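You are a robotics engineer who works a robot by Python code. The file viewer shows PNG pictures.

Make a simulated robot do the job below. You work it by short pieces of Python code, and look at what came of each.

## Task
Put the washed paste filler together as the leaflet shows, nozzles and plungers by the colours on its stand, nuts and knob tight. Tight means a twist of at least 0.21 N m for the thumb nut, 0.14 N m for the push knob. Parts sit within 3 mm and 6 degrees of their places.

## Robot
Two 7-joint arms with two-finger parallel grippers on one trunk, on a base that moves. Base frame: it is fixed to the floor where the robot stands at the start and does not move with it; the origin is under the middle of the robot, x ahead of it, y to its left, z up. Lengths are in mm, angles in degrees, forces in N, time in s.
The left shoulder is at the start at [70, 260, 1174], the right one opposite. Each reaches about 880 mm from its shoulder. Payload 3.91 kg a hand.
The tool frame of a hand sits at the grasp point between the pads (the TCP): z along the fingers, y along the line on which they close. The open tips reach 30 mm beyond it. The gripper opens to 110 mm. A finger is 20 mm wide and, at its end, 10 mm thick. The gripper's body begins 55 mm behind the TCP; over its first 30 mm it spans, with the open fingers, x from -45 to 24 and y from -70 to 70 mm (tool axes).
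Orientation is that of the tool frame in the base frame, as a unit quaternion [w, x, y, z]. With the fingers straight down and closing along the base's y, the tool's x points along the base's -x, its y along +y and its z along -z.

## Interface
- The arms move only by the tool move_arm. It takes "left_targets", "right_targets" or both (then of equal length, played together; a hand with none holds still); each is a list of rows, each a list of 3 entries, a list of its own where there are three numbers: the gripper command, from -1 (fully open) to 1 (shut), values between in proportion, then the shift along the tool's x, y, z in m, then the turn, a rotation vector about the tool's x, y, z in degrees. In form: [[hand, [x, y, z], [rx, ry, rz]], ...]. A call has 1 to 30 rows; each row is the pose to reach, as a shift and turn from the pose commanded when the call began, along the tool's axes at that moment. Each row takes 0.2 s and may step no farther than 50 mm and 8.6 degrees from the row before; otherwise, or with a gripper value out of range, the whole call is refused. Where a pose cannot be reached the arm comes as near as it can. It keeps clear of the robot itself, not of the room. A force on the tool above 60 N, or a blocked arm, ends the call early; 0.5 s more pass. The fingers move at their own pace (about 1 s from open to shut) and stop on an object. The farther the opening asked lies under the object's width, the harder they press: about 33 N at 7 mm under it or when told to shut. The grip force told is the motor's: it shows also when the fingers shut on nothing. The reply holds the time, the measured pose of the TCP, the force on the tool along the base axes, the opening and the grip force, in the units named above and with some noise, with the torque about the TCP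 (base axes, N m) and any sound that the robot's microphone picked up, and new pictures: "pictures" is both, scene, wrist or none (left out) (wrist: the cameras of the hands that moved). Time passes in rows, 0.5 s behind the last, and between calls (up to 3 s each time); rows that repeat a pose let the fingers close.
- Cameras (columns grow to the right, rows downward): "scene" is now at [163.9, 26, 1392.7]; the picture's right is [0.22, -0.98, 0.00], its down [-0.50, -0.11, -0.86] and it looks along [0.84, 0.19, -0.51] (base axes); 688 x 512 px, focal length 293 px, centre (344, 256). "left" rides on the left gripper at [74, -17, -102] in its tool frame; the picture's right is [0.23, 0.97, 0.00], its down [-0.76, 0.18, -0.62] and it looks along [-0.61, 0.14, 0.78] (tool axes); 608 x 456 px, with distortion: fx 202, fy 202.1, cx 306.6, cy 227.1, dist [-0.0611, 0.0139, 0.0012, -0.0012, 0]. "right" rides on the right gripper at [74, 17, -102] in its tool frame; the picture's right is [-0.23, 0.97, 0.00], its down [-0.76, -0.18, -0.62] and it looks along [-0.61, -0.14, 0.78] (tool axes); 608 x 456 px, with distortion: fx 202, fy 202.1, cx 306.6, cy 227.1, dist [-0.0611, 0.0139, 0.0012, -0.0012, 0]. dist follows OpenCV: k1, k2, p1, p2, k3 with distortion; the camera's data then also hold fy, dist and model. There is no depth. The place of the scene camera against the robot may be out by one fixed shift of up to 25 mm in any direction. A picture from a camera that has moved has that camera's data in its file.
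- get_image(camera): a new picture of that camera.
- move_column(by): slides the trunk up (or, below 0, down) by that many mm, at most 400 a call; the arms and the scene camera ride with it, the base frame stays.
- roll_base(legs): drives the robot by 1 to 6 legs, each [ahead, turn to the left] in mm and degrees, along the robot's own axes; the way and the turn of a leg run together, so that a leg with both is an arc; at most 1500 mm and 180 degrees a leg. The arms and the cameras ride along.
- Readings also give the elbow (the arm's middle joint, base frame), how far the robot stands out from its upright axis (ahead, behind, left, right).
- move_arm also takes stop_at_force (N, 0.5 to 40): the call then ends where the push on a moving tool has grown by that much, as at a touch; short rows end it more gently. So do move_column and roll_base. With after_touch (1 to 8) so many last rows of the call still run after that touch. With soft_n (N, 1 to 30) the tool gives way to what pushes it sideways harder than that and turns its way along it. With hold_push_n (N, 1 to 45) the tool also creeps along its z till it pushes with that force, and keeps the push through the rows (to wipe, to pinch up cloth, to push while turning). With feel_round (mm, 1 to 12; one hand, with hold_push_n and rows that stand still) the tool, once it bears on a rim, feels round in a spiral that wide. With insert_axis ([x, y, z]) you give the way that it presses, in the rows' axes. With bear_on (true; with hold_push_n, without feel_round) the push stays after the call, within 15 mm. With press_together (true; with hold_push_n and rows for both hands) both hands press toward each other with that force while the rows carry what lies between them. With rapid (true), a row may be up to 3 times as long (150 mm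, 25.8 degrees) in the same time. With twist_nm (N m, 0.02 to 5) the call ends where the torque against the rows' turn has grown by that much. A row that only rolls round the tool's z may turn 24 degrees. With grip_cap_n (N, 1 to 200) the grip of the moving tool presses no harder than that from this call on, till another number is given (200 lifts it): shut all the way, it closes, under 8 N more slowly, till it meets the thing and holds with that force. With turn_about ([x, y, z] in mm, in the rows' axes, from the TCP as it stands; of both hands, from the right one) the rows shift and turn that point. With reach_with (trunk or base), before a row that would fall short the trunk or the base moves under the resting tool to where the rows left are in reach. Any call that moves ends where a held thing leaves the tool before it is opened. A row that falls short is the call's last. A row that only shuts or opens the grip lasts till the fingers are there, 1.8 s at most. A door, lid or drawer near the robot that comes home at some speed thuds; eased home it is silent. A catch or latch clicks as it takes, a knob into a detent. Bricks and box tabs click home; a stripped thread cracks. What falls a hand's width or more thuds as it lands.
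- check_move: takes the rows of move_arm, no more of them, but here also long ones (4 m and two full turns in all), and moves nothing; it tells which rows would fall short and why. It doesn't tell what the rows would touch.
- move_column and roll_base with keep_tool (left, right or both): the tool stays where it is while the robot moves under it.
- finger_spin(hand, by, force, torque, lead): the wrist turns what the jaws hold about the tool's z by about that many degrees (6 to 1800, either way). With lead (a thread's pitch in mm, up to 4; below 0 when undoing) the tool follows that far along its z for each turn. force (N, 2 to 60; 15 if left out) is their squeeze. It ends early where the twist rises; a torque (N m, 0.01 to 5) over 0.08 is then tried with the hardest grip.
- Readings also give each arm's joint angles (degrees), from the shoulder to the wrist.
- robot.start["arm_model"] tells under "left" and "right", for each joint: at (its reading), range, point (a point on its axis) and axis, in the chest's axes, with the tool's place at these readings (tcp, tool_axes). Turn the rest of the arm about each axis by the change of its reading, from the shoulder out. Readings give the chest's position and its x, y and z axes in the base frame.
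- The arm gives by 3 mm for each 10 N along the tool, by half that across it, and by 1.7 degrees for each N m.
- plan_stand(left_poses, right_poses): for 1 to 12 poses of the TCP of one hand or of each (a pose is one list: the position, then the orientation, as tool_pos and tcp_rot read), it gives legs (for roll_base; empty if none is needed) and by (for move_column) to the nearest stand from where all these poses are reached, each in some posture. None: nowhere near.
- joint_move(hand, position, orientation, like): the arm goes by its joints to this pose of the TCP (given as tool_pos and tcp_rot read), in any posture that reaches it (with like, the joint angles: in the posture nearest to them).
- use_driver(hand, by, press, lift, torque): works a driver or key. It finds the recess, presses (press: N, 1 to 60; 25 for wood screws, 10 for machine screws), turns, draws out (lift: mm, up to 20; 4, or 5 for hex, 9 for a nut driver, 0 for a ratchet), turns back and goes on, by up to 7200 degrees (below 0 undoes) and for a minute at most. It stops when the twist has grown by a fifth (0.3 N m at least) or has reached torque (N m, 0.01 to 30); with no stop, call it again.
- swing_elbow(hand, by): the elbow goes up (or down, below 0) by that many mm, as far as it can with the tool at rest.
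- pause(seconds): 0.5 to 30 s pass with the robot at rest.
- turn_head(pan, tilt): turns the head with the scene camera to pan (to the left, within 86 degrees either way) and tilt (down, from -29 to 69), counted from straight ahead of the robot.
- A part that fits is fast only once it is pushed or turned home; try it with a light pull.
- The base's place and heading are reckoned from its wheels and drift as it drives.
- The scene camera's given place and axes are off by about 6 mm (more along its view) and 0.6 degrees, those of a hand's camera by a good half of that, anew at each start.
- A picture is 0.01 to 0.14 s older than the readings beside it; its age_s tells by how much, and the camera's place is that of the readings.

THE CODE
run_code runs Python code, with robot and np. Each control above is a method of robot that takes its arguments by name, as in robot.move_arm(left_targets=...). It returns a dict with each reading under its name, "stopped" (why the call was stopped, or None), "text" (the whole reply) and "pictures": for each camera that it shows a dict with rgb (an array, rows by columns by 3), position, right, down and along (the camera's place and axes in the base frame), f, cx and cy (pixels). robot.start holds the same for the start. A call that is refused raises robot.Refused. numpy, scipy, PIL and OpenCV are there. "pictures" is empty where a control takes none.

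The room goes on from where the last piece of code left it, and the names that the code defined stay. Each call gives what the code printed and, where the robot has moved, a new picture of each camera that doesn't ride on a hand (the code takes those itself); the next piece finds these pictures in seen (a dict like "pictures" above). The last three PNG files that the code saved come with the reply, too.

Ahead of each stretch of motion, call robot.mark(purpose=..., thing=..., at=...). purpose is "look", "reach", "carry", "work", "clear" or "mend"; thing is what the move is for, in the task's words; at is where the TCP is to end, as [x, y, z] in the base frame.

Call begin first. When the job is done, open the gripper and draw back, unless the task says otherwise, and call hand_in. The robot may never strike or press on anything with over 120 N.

Request:
begin()

```text
The code runs in /workdir/runs/start0.
clock: 0.0
left_tool_pos: [366.7, 523.0, 1116.1]
left_tcp_rot: [-0.001, -0.001, 1.0, 0.0]
left_contact_force: [0.7, -0.9, 0.1]
left_wrist_torque: [0.01, 0.01, -0.03]
left_gripper_width: 110.0
left_grip_force: 0.0
left_joint angles: [-5.5, 126.6, 9.9, 113.6, -76.1, 34.1, 123.0]
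left_elbow: [120.8, 562.5, 1398.0]
right_tool_pos: [364.1, -133.0, 1225.5]
right_tcp_rot: [-0.001, 0.0, 1.0, -0.001]
right_contact_force: [0.1, 0.0, -0.4]
right_wrist_torque: [-0.02, 0.0, 0.02]
right_gripper_width: 110.2
right_grip_force: 0.0
right_joint angles: [141.3, 22.2, -90.2, 117.2, -83.6, 51.0, -172.1]
right_elbow: [295.2, -371.9, 1458.1]
trunk travel left (down, up): [-684.0, 256.0]
robot x, y, heading: [0.8, 2.2, 0.3]
stands out: [419.0, 284.0, 643.0, 432.0]
chest position: [-0.0, 1.0, 1174.2]
chest axes: [[1.0, 0.0, -0.0001], [0.0, 1.0, -0.0002], [0.0001, 0.0002, 1.0]]
head pan, tilt: [12.8, 30.8]
at 0 s; pictures: scene
```

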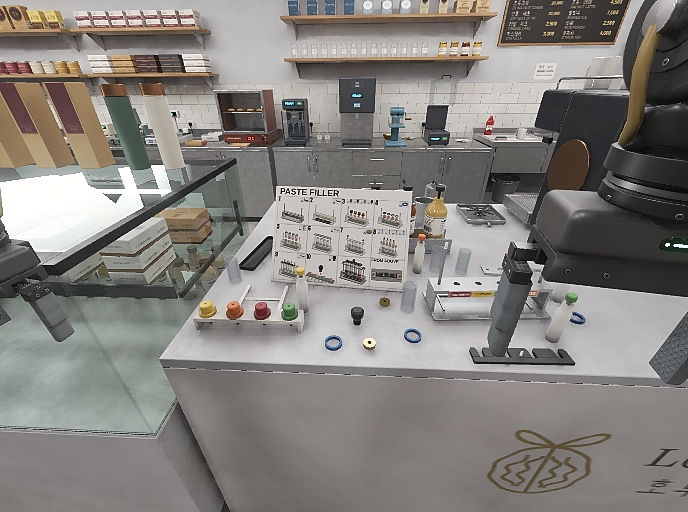

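```python
from PIL import Image
import cv2, json
print(robot.start.keys())
print(robot.start['arm_model'])
r=robot.get_image(camera='scene'); print(r.keys())
p=r['pictures']['scene']; print({k:v for k,v in p.items() if k!='rgb'})
S0=p
im=Image.fromarray(p['rgb']); im.crop((170,160,620,390)).resize((1800,920),Image.LANCZOS).save('a.png')
l=robot.get_image(camera='left')['pictures']['left']; rr=robot.get_image(camera='right')['pictures']['right']
print({k:v for k,v in l.items() if k!='rgb'})
Image.fromarray(np.hstack([l['rgb'],rr['rgb']])).save('b.png')
```

```text
dict_keys(['stopped', 'text', 'clock', 'left_tool_pos', 'left_tcp_rot', 'left_contact_force', 'left_wrist_torque', 'left_gripper_width', 'left_grip_force', 'left_joint angles', 'left_elbow', 'right_tool_pos', 'right_tcp_rot', 'right_contact_force', 'right_wrist_torque', 'right_gripper_width', 'right_grip_force', 'right_joint angles', 'right_elbow', 'trunk travel left (down, up)', 'robot x, y, heading', 'stands out', 'chest position', 'chest axes', 'head pan, tilt', 'pictures', 'arm_model'])
{'left': {'at': [-5.51, 126.58, 9.86, 113.64, -76.09, 34.07, 122.95], 'range': [[-66.0, 170.0], [-23.0, 147.0], [-147.0, 147.0], [2.0, 144.0], [-84.0, 84.0], [-115.0, 115.0], [-172.0, 172.0]], 'point': [[69.9, 187.6, 0.1], [69.9, 260.0, 0.1], [76.3, 351.1, 67.5], [122.3, 560.6, 225.9], [342.3, 485.8, 197.1], [365.9, 522.2, 132.9], [365.9, 522.2, 77.9]], 'axis': [[0.0, -1.0, -0.0002], [0.9954, 0.0, -0.0959], [-0.0572, -0.803, -0.5933], [0.0945, 0.5872, -0.8039], [-0.4509, -0.6947, -0.5605], [-0.8388, 0.5444, 0.0], [-0.0002, -0.0003, 1.0]], 'slides': [False, False, False, False, False, False, False], 'tcp': [366.0, 522.3, -57.1], 'tool_axes': [[-1.0, 0.0005, -0.0002], [0.0005, 1.0, 0.0003], [0.0002, 0.0003, -1.0]]}, 'right': {'at':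 [141.34, 22.21, -90.17, 117.16, -83.65, 51.0, -172.09], 'range': [[-66.0, 170.0], [-23.0, 147.0], [-147.0, 147.0], [2.0, 144.0], [-84.0, 84.0], [-115.0, 115.0], [-172.0, 172.0]], 'point': [[69.9, -188.0, 0.1], [69.9, -260.3, 0.0], [135.5, -303.2, 82.1], [296.1, -374.7, 282.7], [303.4, -140.8, 290.8], [363.0, -132.5, 242.0], [363.0, -132.4, 187.0]], 'axis': [[0.0, -1.0, -0.0002], [0.7809, 0.0001, -0.6246], [0.5783, -0.378, 0.723], [-0.7802, 0.0026, 0.6255], [0.6233, 0.0862, 0.7772], [-0.1379, 0.9904, 0.0007], [-0.0001, 0.0007, -1.0]], 'slides': [False, False, False, False, False, False, False], 'tcp': [363.0, -132.3, 52.0], 'tool_axes': [[-1.0, -0.0003, 0.0001], [-0.0003, 1.0, 0.0007], [-0.0001, 0.0007, -1.0]]}}
dict_keys(['stopped', 'text', 'taken', 'pictures'])
{'position': array([ 163.9,   26. , 1392.7]), 'right': array([ 2.218e-01, -9.751e-01,  1.000e-04]), 'down': array([-0.4988, -0.1136, -0.8593]), 'along': array([ 0.8379,  0.1905, -0.5116]), 'f': 293.3, 'cx': 344.0, 'cy': 256.0, 'age_s': 0.022}
{'position': array([ 291.8,  505.1, 1217.3]), 'right': array([-0.2258,  0.9742,  0.0011]), 'down': array([0.7613, 0.1758, 0.6241]), 'along': array([ 0.6079,  0.1418, -0.7814]), 'f': 202.0, 'cx': 306.6, 'cy': 227.1, 'fy': 202.1, 'dist': array([-0.0611,  0.0139,  0.0012, -0.0012,  0.    ]), 'model': 'radial', 'age_s': 0.022}
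at 0 s; pictures: a.png, b.png
```

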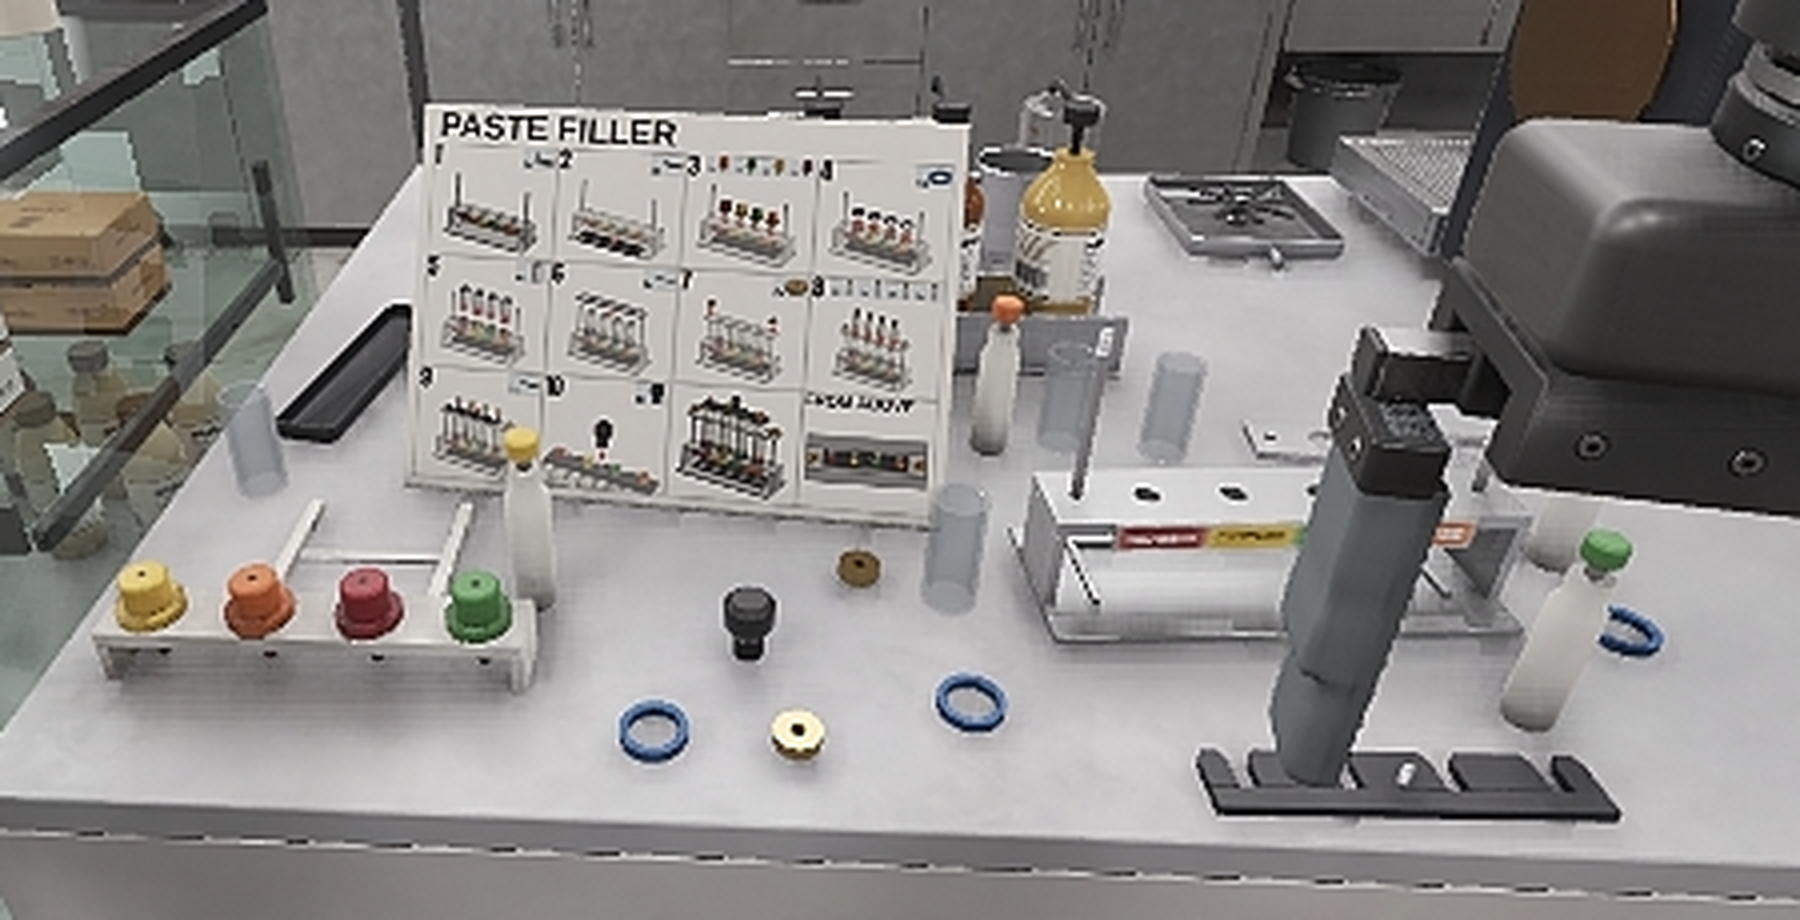

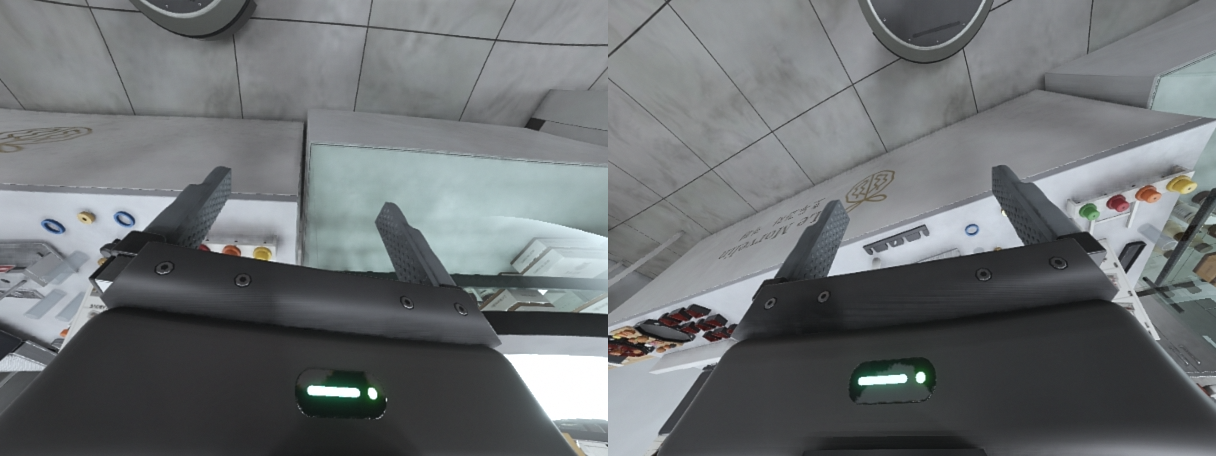

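```python
from scipy.spatial.transform import Rotation as Rot
np.set_printoptions(precision=2,suppress=True,linewidth=160)
def camR(p):
    R=np.array([p['right'],p['down'],p['along']],float).T
    U,_,V=np.linalg.svd(R); return U@V
def Kof(p): return np.array([[p['f'],0,p['cx']],[0,p.get('fy',p['f']),p['cy']],[0,0,1.]])
def ray(p,u,v):
    if 'dist' in p:
        x,y=cv2.undistortPointsIter(np.array([[[u,v]]],float),Kof(p),np.array(p['dist'],float),None,None,(3,50,1e-9))[0,0]
    else: x,y=(u-p['cx'])/p['f'],(v-p['cy'])/p['f']
    d=camR(p)@np.array([x,y,1.]); return np.array(p['position'],float),d/np.linalg.norm(d)
def onz(p,u,v,z):
    o,d=ray(p,u,v); return o+d*(z-o[2])/d[2]
def proj(p,P):
    P=np.atleast_2d(np.array(P,float)); Q=(P-p['position'])@camR(p)
    uv,_=cv2.projectPoints(Q,np.zeros(3),np.zeros(3),Kof(p),np.array(p.get('dist',np.zeros(5)),float))
    return uv[:,0].squeeze()
def tri(*obs):
    A=np.zeros((3,3));b=np.zeros(3);L=[]
    for p,u,v in obs:
        o,d=ray(p,u,v);M=np.eye(3)-np.outer(d,d);A+=M;b+=M@o;L.append((o,M))
    X=np.linalg.solve(A,b); return X,np.array([np.linalg.norm(M@(X-o)) for o,M in L])
def grab(cam,n=4):
    ps=[robot.get_image(camera=cam)['pictures'][cam] for _ in range(n)]
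    p=dict(ps[-1]); p['rgb']=np.mean([q['rgb'].astype(float) for q in ps],0).round().astype(np.uint8)
    p['position']=np.mean([q['position'] for q in ps],0)
    return p
from PIL import ImageDraw
def zoom(p,box,s,name,grid=True,step=None,pts=None):
    a=p['rgb'] if isinstance(p,dict) else p
    x0,y0,x1,y1=box
    im=Image.fromarray(a).crop(box).resize((int((x1-x0)*s),int((y1-y0)*s)),Image.BICUBIC)
    d=ImageDraw.Draw(im)
    if grid:
        step=step or (10 if s>=5 else 20 if s>=2.5 else 50)
        for x in range((x0//step+1)*step,x1,step):
            X=(x-x0+.5)*s; d.line([(X,0),(X,7)],fill=(255,0,0)); d.text((X+2,6),str(x),fill=(255,0,0))
            for y in range((y0//step+1)*step,y1,step):
                Y=(y-y0+.5)*s; d.point([(X,Y),(X+1,Y),(X-1,Y),(X,Y+1),(X,Y-1)],fill=(255,0,0))
        for y in range((y0//step+1)*step,y1,step):
            Y=(y-y0+.5)*s; d.line([(0,Y),(7,Y)],fill=(255,0,0)); d.text((8,Y-5),str(y),fill=(255,0,0))
    if pts is not None:
        for u,v in np.atleast_2d(pts):
            X=(u-x0+.5)*s;Y=(v-y0+.5)*s; d.line([(X-3,Y),(X+3,Y)],fill=(0,255,255)); d.line([(X,Y-3),(X,Y+3)],fill=(0,255,255))
    if name: im.save(name)
    return im
S0=grab('scene',8);L0=grab('left');R0=grab('right')
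print(tri((S0,333.5,343),(L0,123,218))); print(tri((S0,412.5,335.5),(L0,52,226),(R0,364,229)))
print(tri((S0,207,307),(L0,263,254),(R0,574,185)))
zoom(S0,(270,180,415,295),10,'a.png',grid=False)
```

```text
(array([636.37, 158.89, 861.21]), array([0.33, 0.33]))
(array([704.98, -27.33, 856.12]), array([4.83, 1.23, 4.82]))
(array([639.52, 485.28, 901.73]), array([4.7 , 3.54, 1.98]))
at 0 s; pictures: a.png
```

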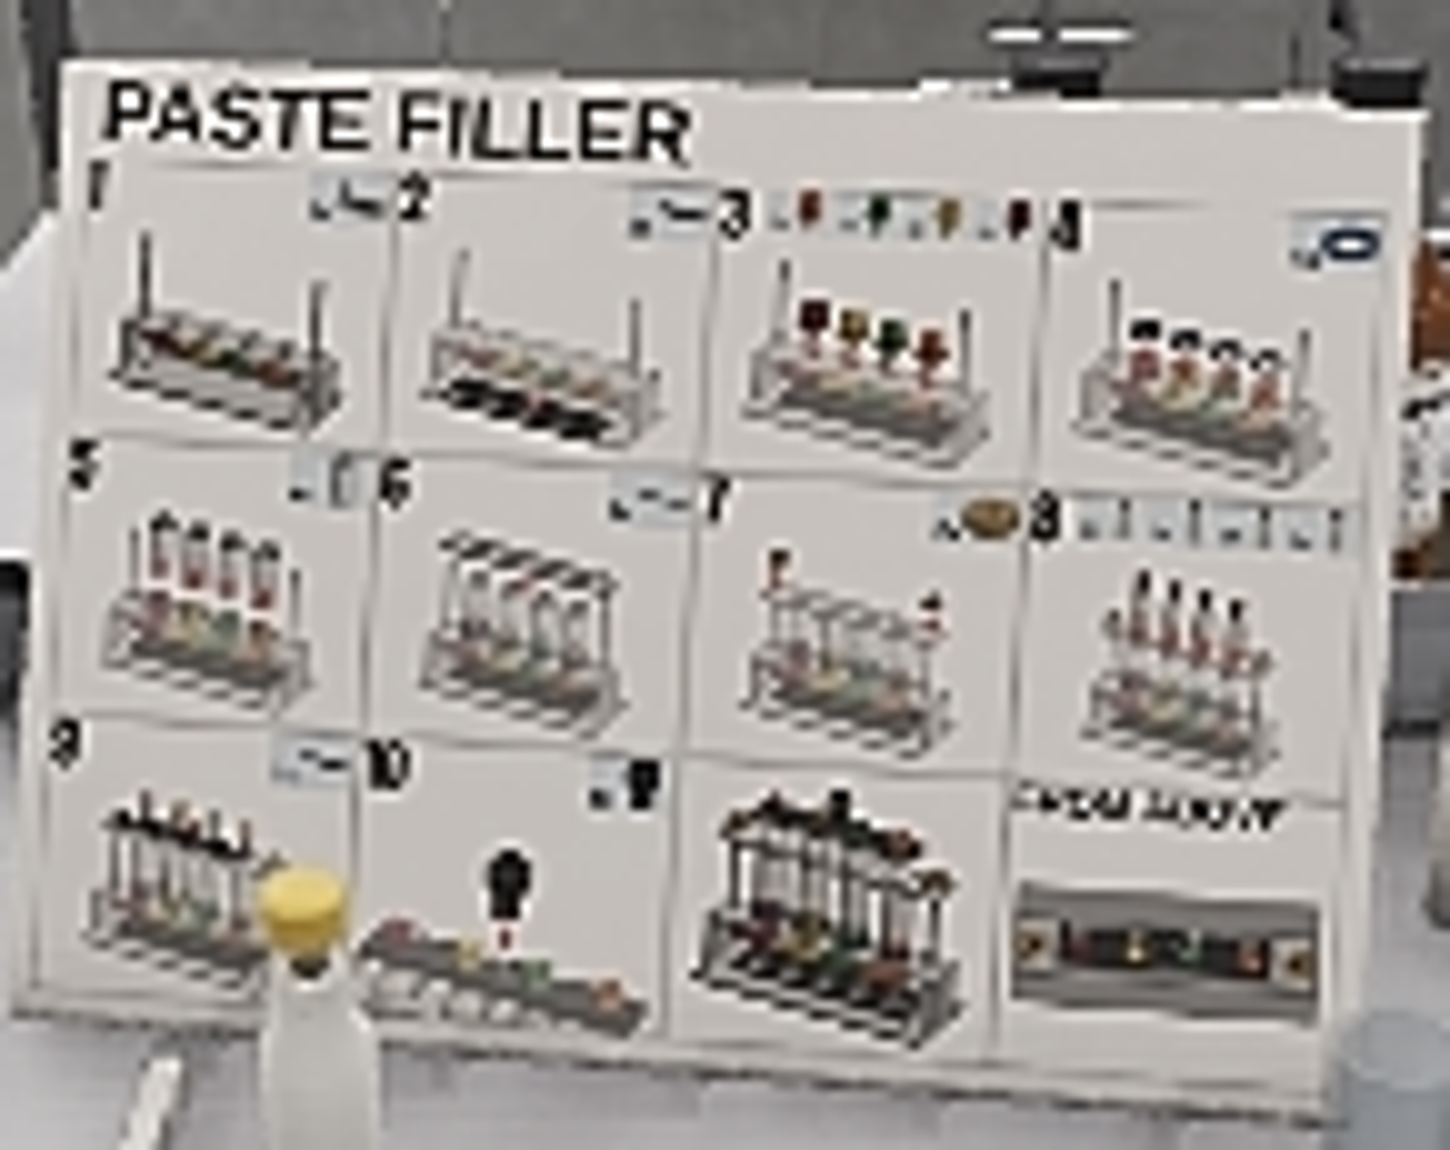

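```python
Z=857
for n,(u,v) in dict(cornerL=(160,361),edgeR=(687,381),edgeM=(400,372),backL=(275,203),leafL=(272,281),leafR=(403,292),standFL=(434,320),standFR=(550,319),standBL=(422,293),barL=(473,362),barR=(574,364),
  tray1=(245,269),tray2=(272,237),barrel1=(235,281),barrel2=(407,310),barrel3=(436,270),barrel4=(461,273),plY=(303,311),plO=(417,272),plG=(553,340),plR=(557,300),knob=(357,323),nut1=(370,345),nut2=(385,303),ring1=(333,344),ring2=(413,336),ring3=(577,319),plateL=(482,272),rackL=(197,329),rackR=(301,332),espresso=(535,255)).items():
    print(n,onz(S0,u,v,Z))
print(robot.start['text'])
zoom(S0,(400,210,620,380),7,'a.png')
zoom(S0,(180,210,420,380),7,'b.png')
```

```text
cornerL [504.02 523.99 857.  ]
edgeR [ 703.91 -583.32  857.  ]
edgeM [593.62   0.46 857.  ]
backL [1480.61  688.14  857.  ]
leafL [842.56 410.9  857.  ]
leafR [876.94   9.   857.  ]
standFL [774.76 -76.3  857.  ]
standFR [ 846.19 -373.25  857.  ]
standBL [884.53 -45.84 857.  ]
barL [ 656.01 -156.08  857.  ]
barR [ 699.77 -372.58  857.  ]
tray1 [885.93 527.51 857.  ]
tray2 [1122.35  539.74  857.  ]
barrel1 [816.91 523.56 857.  ]
barrel2 [798.74  -5.87 857.  ]
barrel3 [1020.6   -91.09  857.  ]
barrel4 [1020.38 -169.69  857.  ]
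plY [731.94 269.3  857.  ]
plO [994.55 -30.   857.  ]
plG [ 767.14 -353.63  857.  ]
plR [ 936.96 -421.27  857.  ]
knob [719.21 117.84 857.  ]
nut1 [653.74  74.29 857.  ]
nut2 [814.87  55.71 857.  ]
ring1 [637.3  160.39 857.  ]
ring2 [705.41 -24.17 857.  ]
ring3 [ 861.92 -442.34  857.  ]
plateL [1041.76 -237.33  857.  ]
rackL [608.83 506.67 857.  ]
rackR [657.19 247.83 857.  ]
espresso [1200.44 -441.81  857.  ]
clock: 0.0
left_tool_pos: [366.7, 523.0, 1116.1]
left_tcp_rot: [-0.001, -0.001, 1.0, 0.0]
left_contact_force: [0.7, -0.9, 0.1]
left_wrist_torque: [0.01, 0.01, -0.03]
left_gripper_width: 110.0
left_grip_force: 0.0
left_joint angles: [-5.5, 126.6, 9.9, 113.6, -76.1, 34.1, 123.0]
left_elbow: [120.8, 562.5, 1398.0]
right_tool_pos: [364.1, -133.0, 1225.5]
right_tcp_rot: [-0.001, 0.0, 1.0, -0.001]
right_contact_force: [0.1, 0.0, -0.4]
right_wrist_torque: [-0.02, 0.0, 0.02]
right_gripper_width: 110.2
right_grip_force: 0.0
right_joint angles: [141.3, 22.2, -90.2, 117.2, -83.6, 51.0, -172.1]
right_elbow: [295.2, -371.9, 1458.1]
trunk travel left (down, up): [-684.0, 256.0]
robot x, y, heading: [0.8, 2.2, 0.3]
stands out: [419.0, 284.0, 643.0, 432.0]
chest position: [-0.0, 1.0, 1174.2]
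chest axes: [[1.0, 0.0, -0.0001], [0.0, 1.0, -0.0002], [0.0001, 0.0002, 1.0]]
head pan, tilt: [12.8, 30.8]
at 0 s; pictures: a.png, b.png
```

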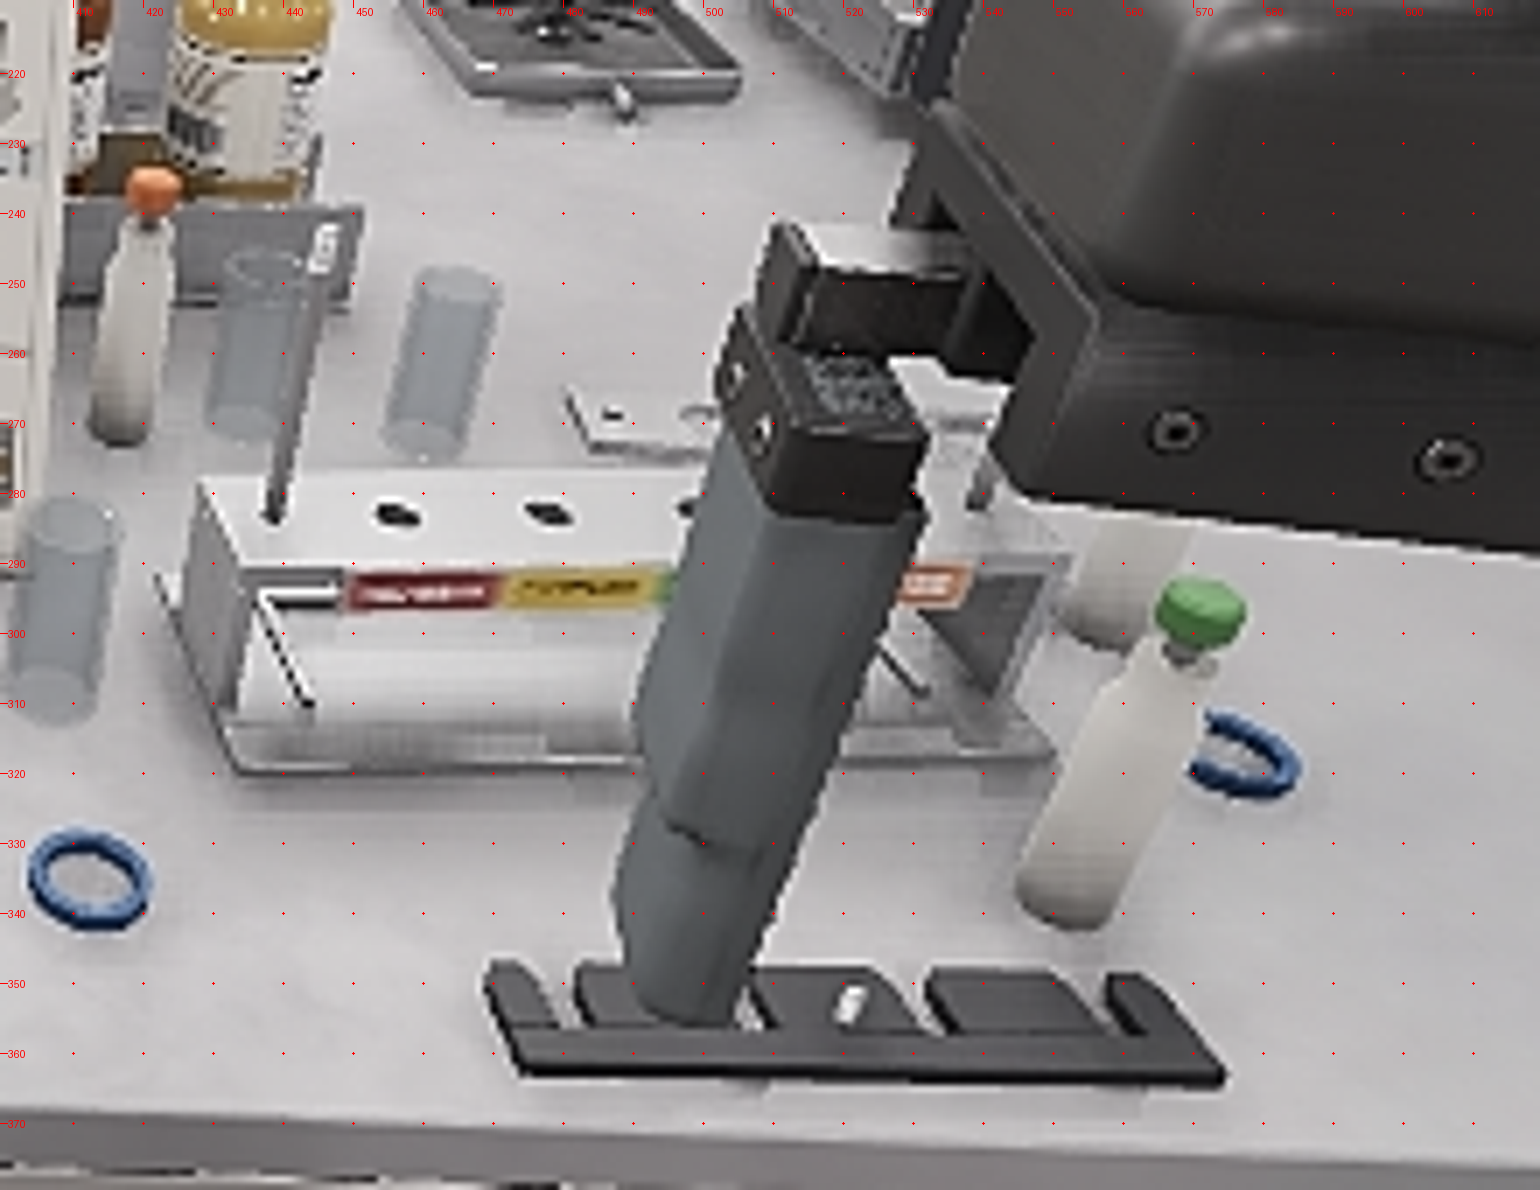

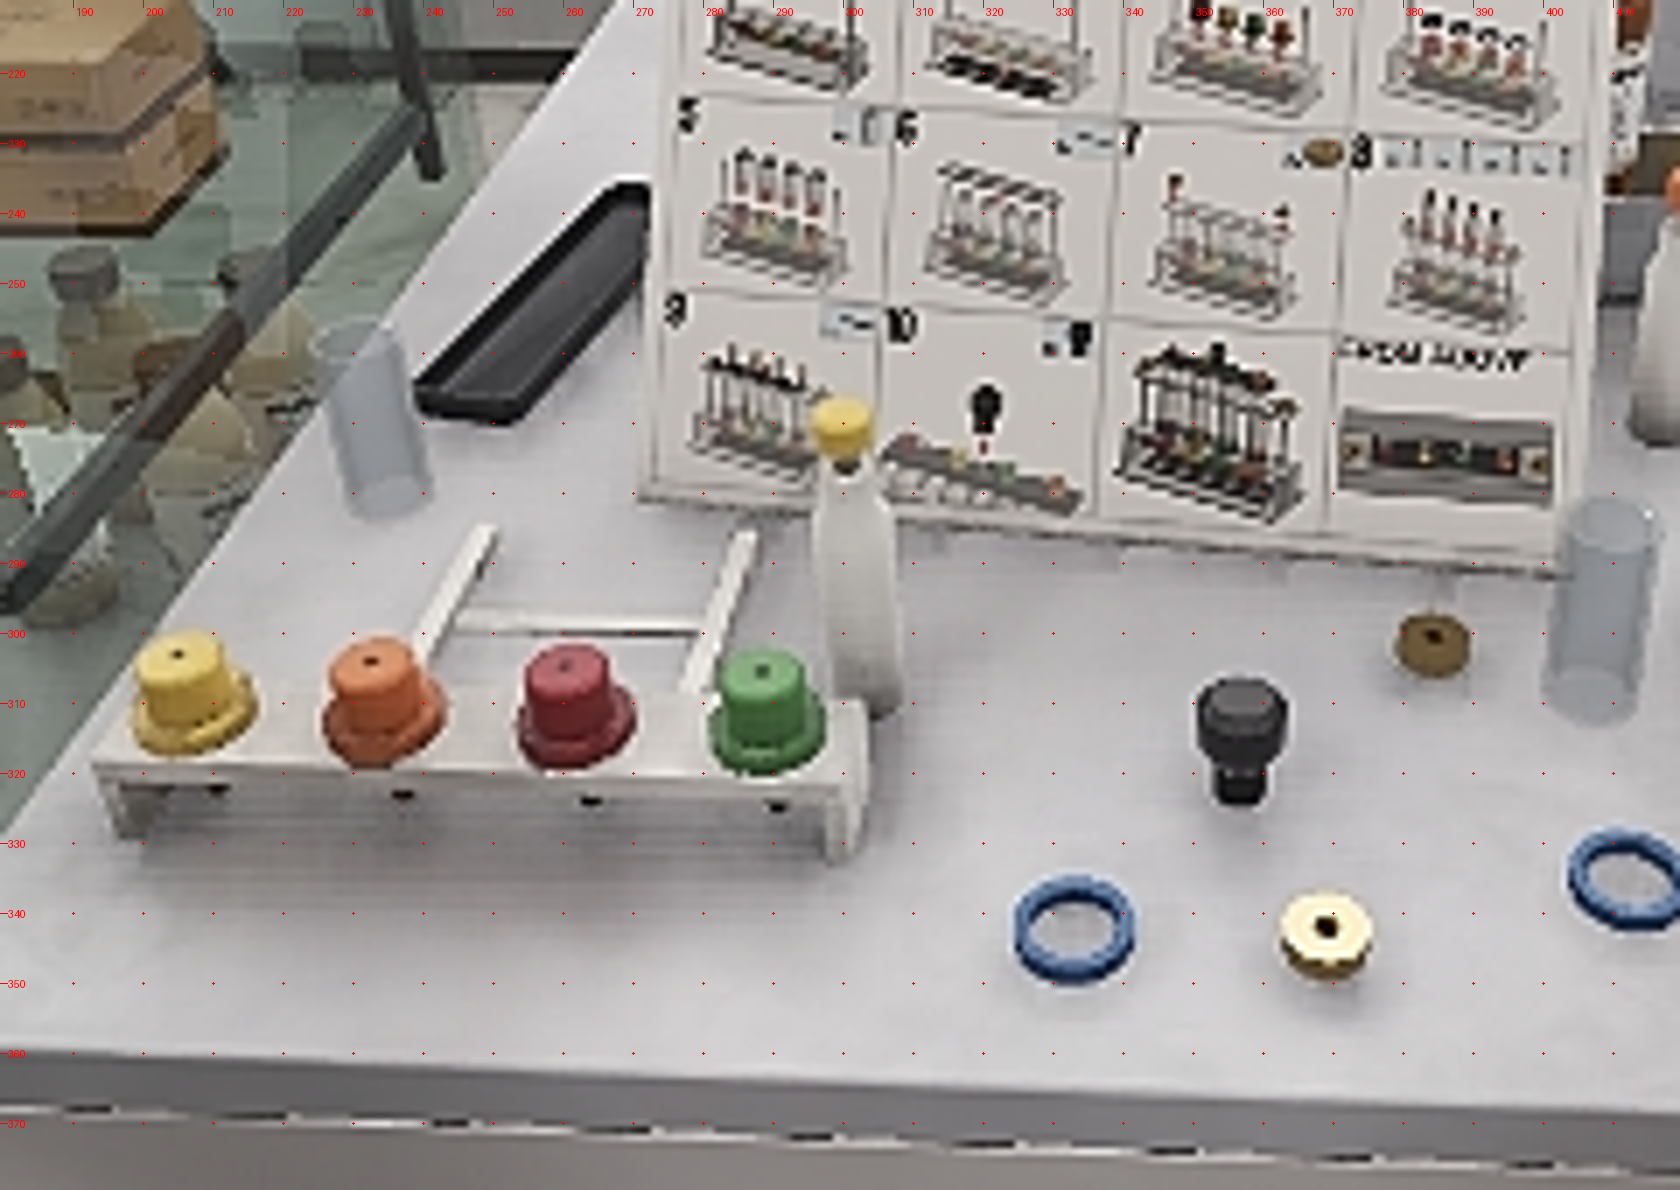

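```python
from scipy.optimize import least_squares
AM=robot.start['arm_model']
def rodr(ax,a):
    x,y,z=ax;c=np.cos(a);s=np.sin(a);C=1-c
    return np.array([[c+x*x*C,x*y*C-z*s,x*z*C+y*s],[y*x*C+z*s,c+y*y*C,y*z*C-x*s],[z*x*C-y*s,z*y*C+x*s,c+z*z*C]])
AMn={h:dict(at=np.array(AM[h]['at']),pt=np.array(AM[h]['point']),ax=np.array([np.array(a)/np.linalg.norm(a) for a in AM[h]['axis']]),tcp=np.array(AM[h]['tcp']),R=np.array(AM[h]['tool_axes']).T,rg=np.array(AM[h]['range'])) for h in AM}
def fk(h,q,full=False):
    m=AMn[h];R=np.eye(3);t=np.zeros(3);pts=[];axs=[]
    for i in range(7):
        pts.append(R@m['pt'][i]+t);axs.append(R@m['ax'][i])
        Ri=rodr(m['ax'][i],np.radians(q[i]-m['at'][i])); t=t+R@(m['pt'][i]-Ri@m['pt'][i]); R=R@Ri
    P=R@m['tcp']+t;RR=R@m['R']
    return (P,RR,np.array(pts),np.array(axs)) if full else (P,RR)
def ik(h,P,R,q0,w=0.02,margin=3):
    rg=AMn[h]['rg'];q0=np.clip(q0,rg[:,0]+margin+.01,rg[:,1]-margin-.01)
    def f(q):
        p,r=fk(h,q); return np.r_[p-P,300*Rot.from_matrix(r@R.T).as_rotvec(),w*(q-q0)]
    def J(q):
        p,r,pts,axs=fk(h,q,True)
        return np.vstack([np.cross(axs,p-pts).T*np.pi/180,300*axs.T*np.pi/180,w*np.eye(7)])
    s=least_squares(f,q0,J,bounds=(rg[:,0]+margin,rg[:,1]-margin),max_nfev=60)
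    return s.x,np.linalg.norm(s.fun[:6])
def Rdown(yaw=0,pitch=0,roll=0):
    # yaw about base z; pitch>0: fingers lean forward (point along +x of the yawed frame); roll>0: fingers point to the left
    return Rot.from_euler('ZYX',[yaw,-pitch,roll],degrees=True).as_matrix()@np.diag([-1.,1,-1])
def q2R(q): return Rot.from_quat([q[1],q[2],q[3],q[0]]).as_matrix()
def R2q(R):
    x,y,z,w=Rot.from_matrix(R).as_quat(); return [float(w),float(x),float(y),float(z)]
rng=np.random.default_rng(0)
def allik(h,P,R,n=25):
    rg=AMn[h]['rg'];out=[]
    for i in range(n):
        q,e=ik(h,np.array(P,float),R,rng.uniform(rg[:,0],rg[:,1]),w=0.002)
        if e<1: out.append(q)
    return out
for h,P in (('left',[500,200,-250]),('left',[550,-100,-250]),('right',[550,-150,-250]),('right',[550,-150,-50])):
    print(h,P)
    for q in sorted(allik(h,P,Rdown(0),14),key=lambda q:q[0]): print('  ',q.round(0),fk(h,q,True)[2][3].round(0))
for h in ('left','right'): print(fk(h,np.array([0,0,0,2,0,0,0]),True))
```

```text
left [500, 200, -250]
   [  99.   29. -101.  108.  -81.    6.  168.] [412. 416.  50.]
   [ 102.   28. -106.  108.  -77.    7.  169.] [411. 413.  64.]
left [550, -100, -250]
right [550, -150, -250]
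   [  99.   19. -102.   91.  -81.    8.  162.] [ 435. -354.   48.]
   [  99.   19. -102.   91.  -81.    8.  162.] [ 435. -354.   48.]
   [  99.   19. -102.   91.  -81.    8.  162.] [ 435. -354.   48.]
right [550, -150, -50]
   [ 127.   14. -112.   86.  -81.   36.  157.] [ 377. -326.  214.]
   [ 131.   13. -120.   88.  -73.   40.  160.] [ 364. -319.  232.]
   [ 132.   12. -123.   89.  -69.   42.  162.] [ 359. -315.  241.]
(array([  87.46,  260.13, -878.56]), array([[-1.  ,  0.  ,  0.03],
       [ 0.  ,  1.  ,  0.  ],
       [-0.03,  0.  , -1.  ]]), array([[  69.9 ,  187.6 ,    0.1 ],
       [  69.9 ,  260.  ,    0.1 ],
       [  69.82,  260.08, -113.4 ],
       [ 100.9 ,  260.07, -378.22],
       [  77.96,  260.07, -611.24],
       [  80.72,  260.05, -688.68],
       [  82.67,  260.06, -743.64]]), array([[ 0.  , -1.  , -0.  ],
       [ 1.  , -0.  ,  0.  ],
       [-0.  , -0.  ,  1.  ],
       [-0.  , -1.  , -0.  ],
       [ 1.  , -0.  ,  0.04],
       [-0.  , -1.  , -0.  ],
       [-0.03, -0.  ,  1.  ]]))
(array([  87.43, -259.92, -878.63]), array([[-1.  , -0.  ,  0.04],
       [-0.  ,  1.  ,  0.  ],
       [-0.04,  0.  , -1.  ]]), array([[  69.9 , -188.  ,    0.1 ],
       [  69.85, -260.3 ,    0.15],
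       [  69.91, -260.25, -113.36],
       [ 100.88, -260.13, -378.28],
       [  78.  , -260.01, -611.32],
       [  80.77, -259.94, -688.74],
       [  82.69, -259.98, -743.71]]), array([[ 0.  , -1.  , -0.  ],
       [-1.  , -0.  , -0.  ],
       [ 0.  ,  0.  , -1.  ],
       [-0.  , -1.  , -0.  ],
       [-1.  , -0.  , -0.03],
       [ 0.  , -1.  , -0.  ],
       [ 0.04,  0.  , -1.  ]]))
at 0 s; pictures: none, as the robot has not moved
```

```python
zoom(R0,(200,0,608,330),4,'a.png'); zoom(L0,(0,0,400,380),4,'b.png'); zoom(S0,(0,0,688,512),2.4,'c.png')
```

```text
at 0 s; pictures: a.png, b.png, c.png
```

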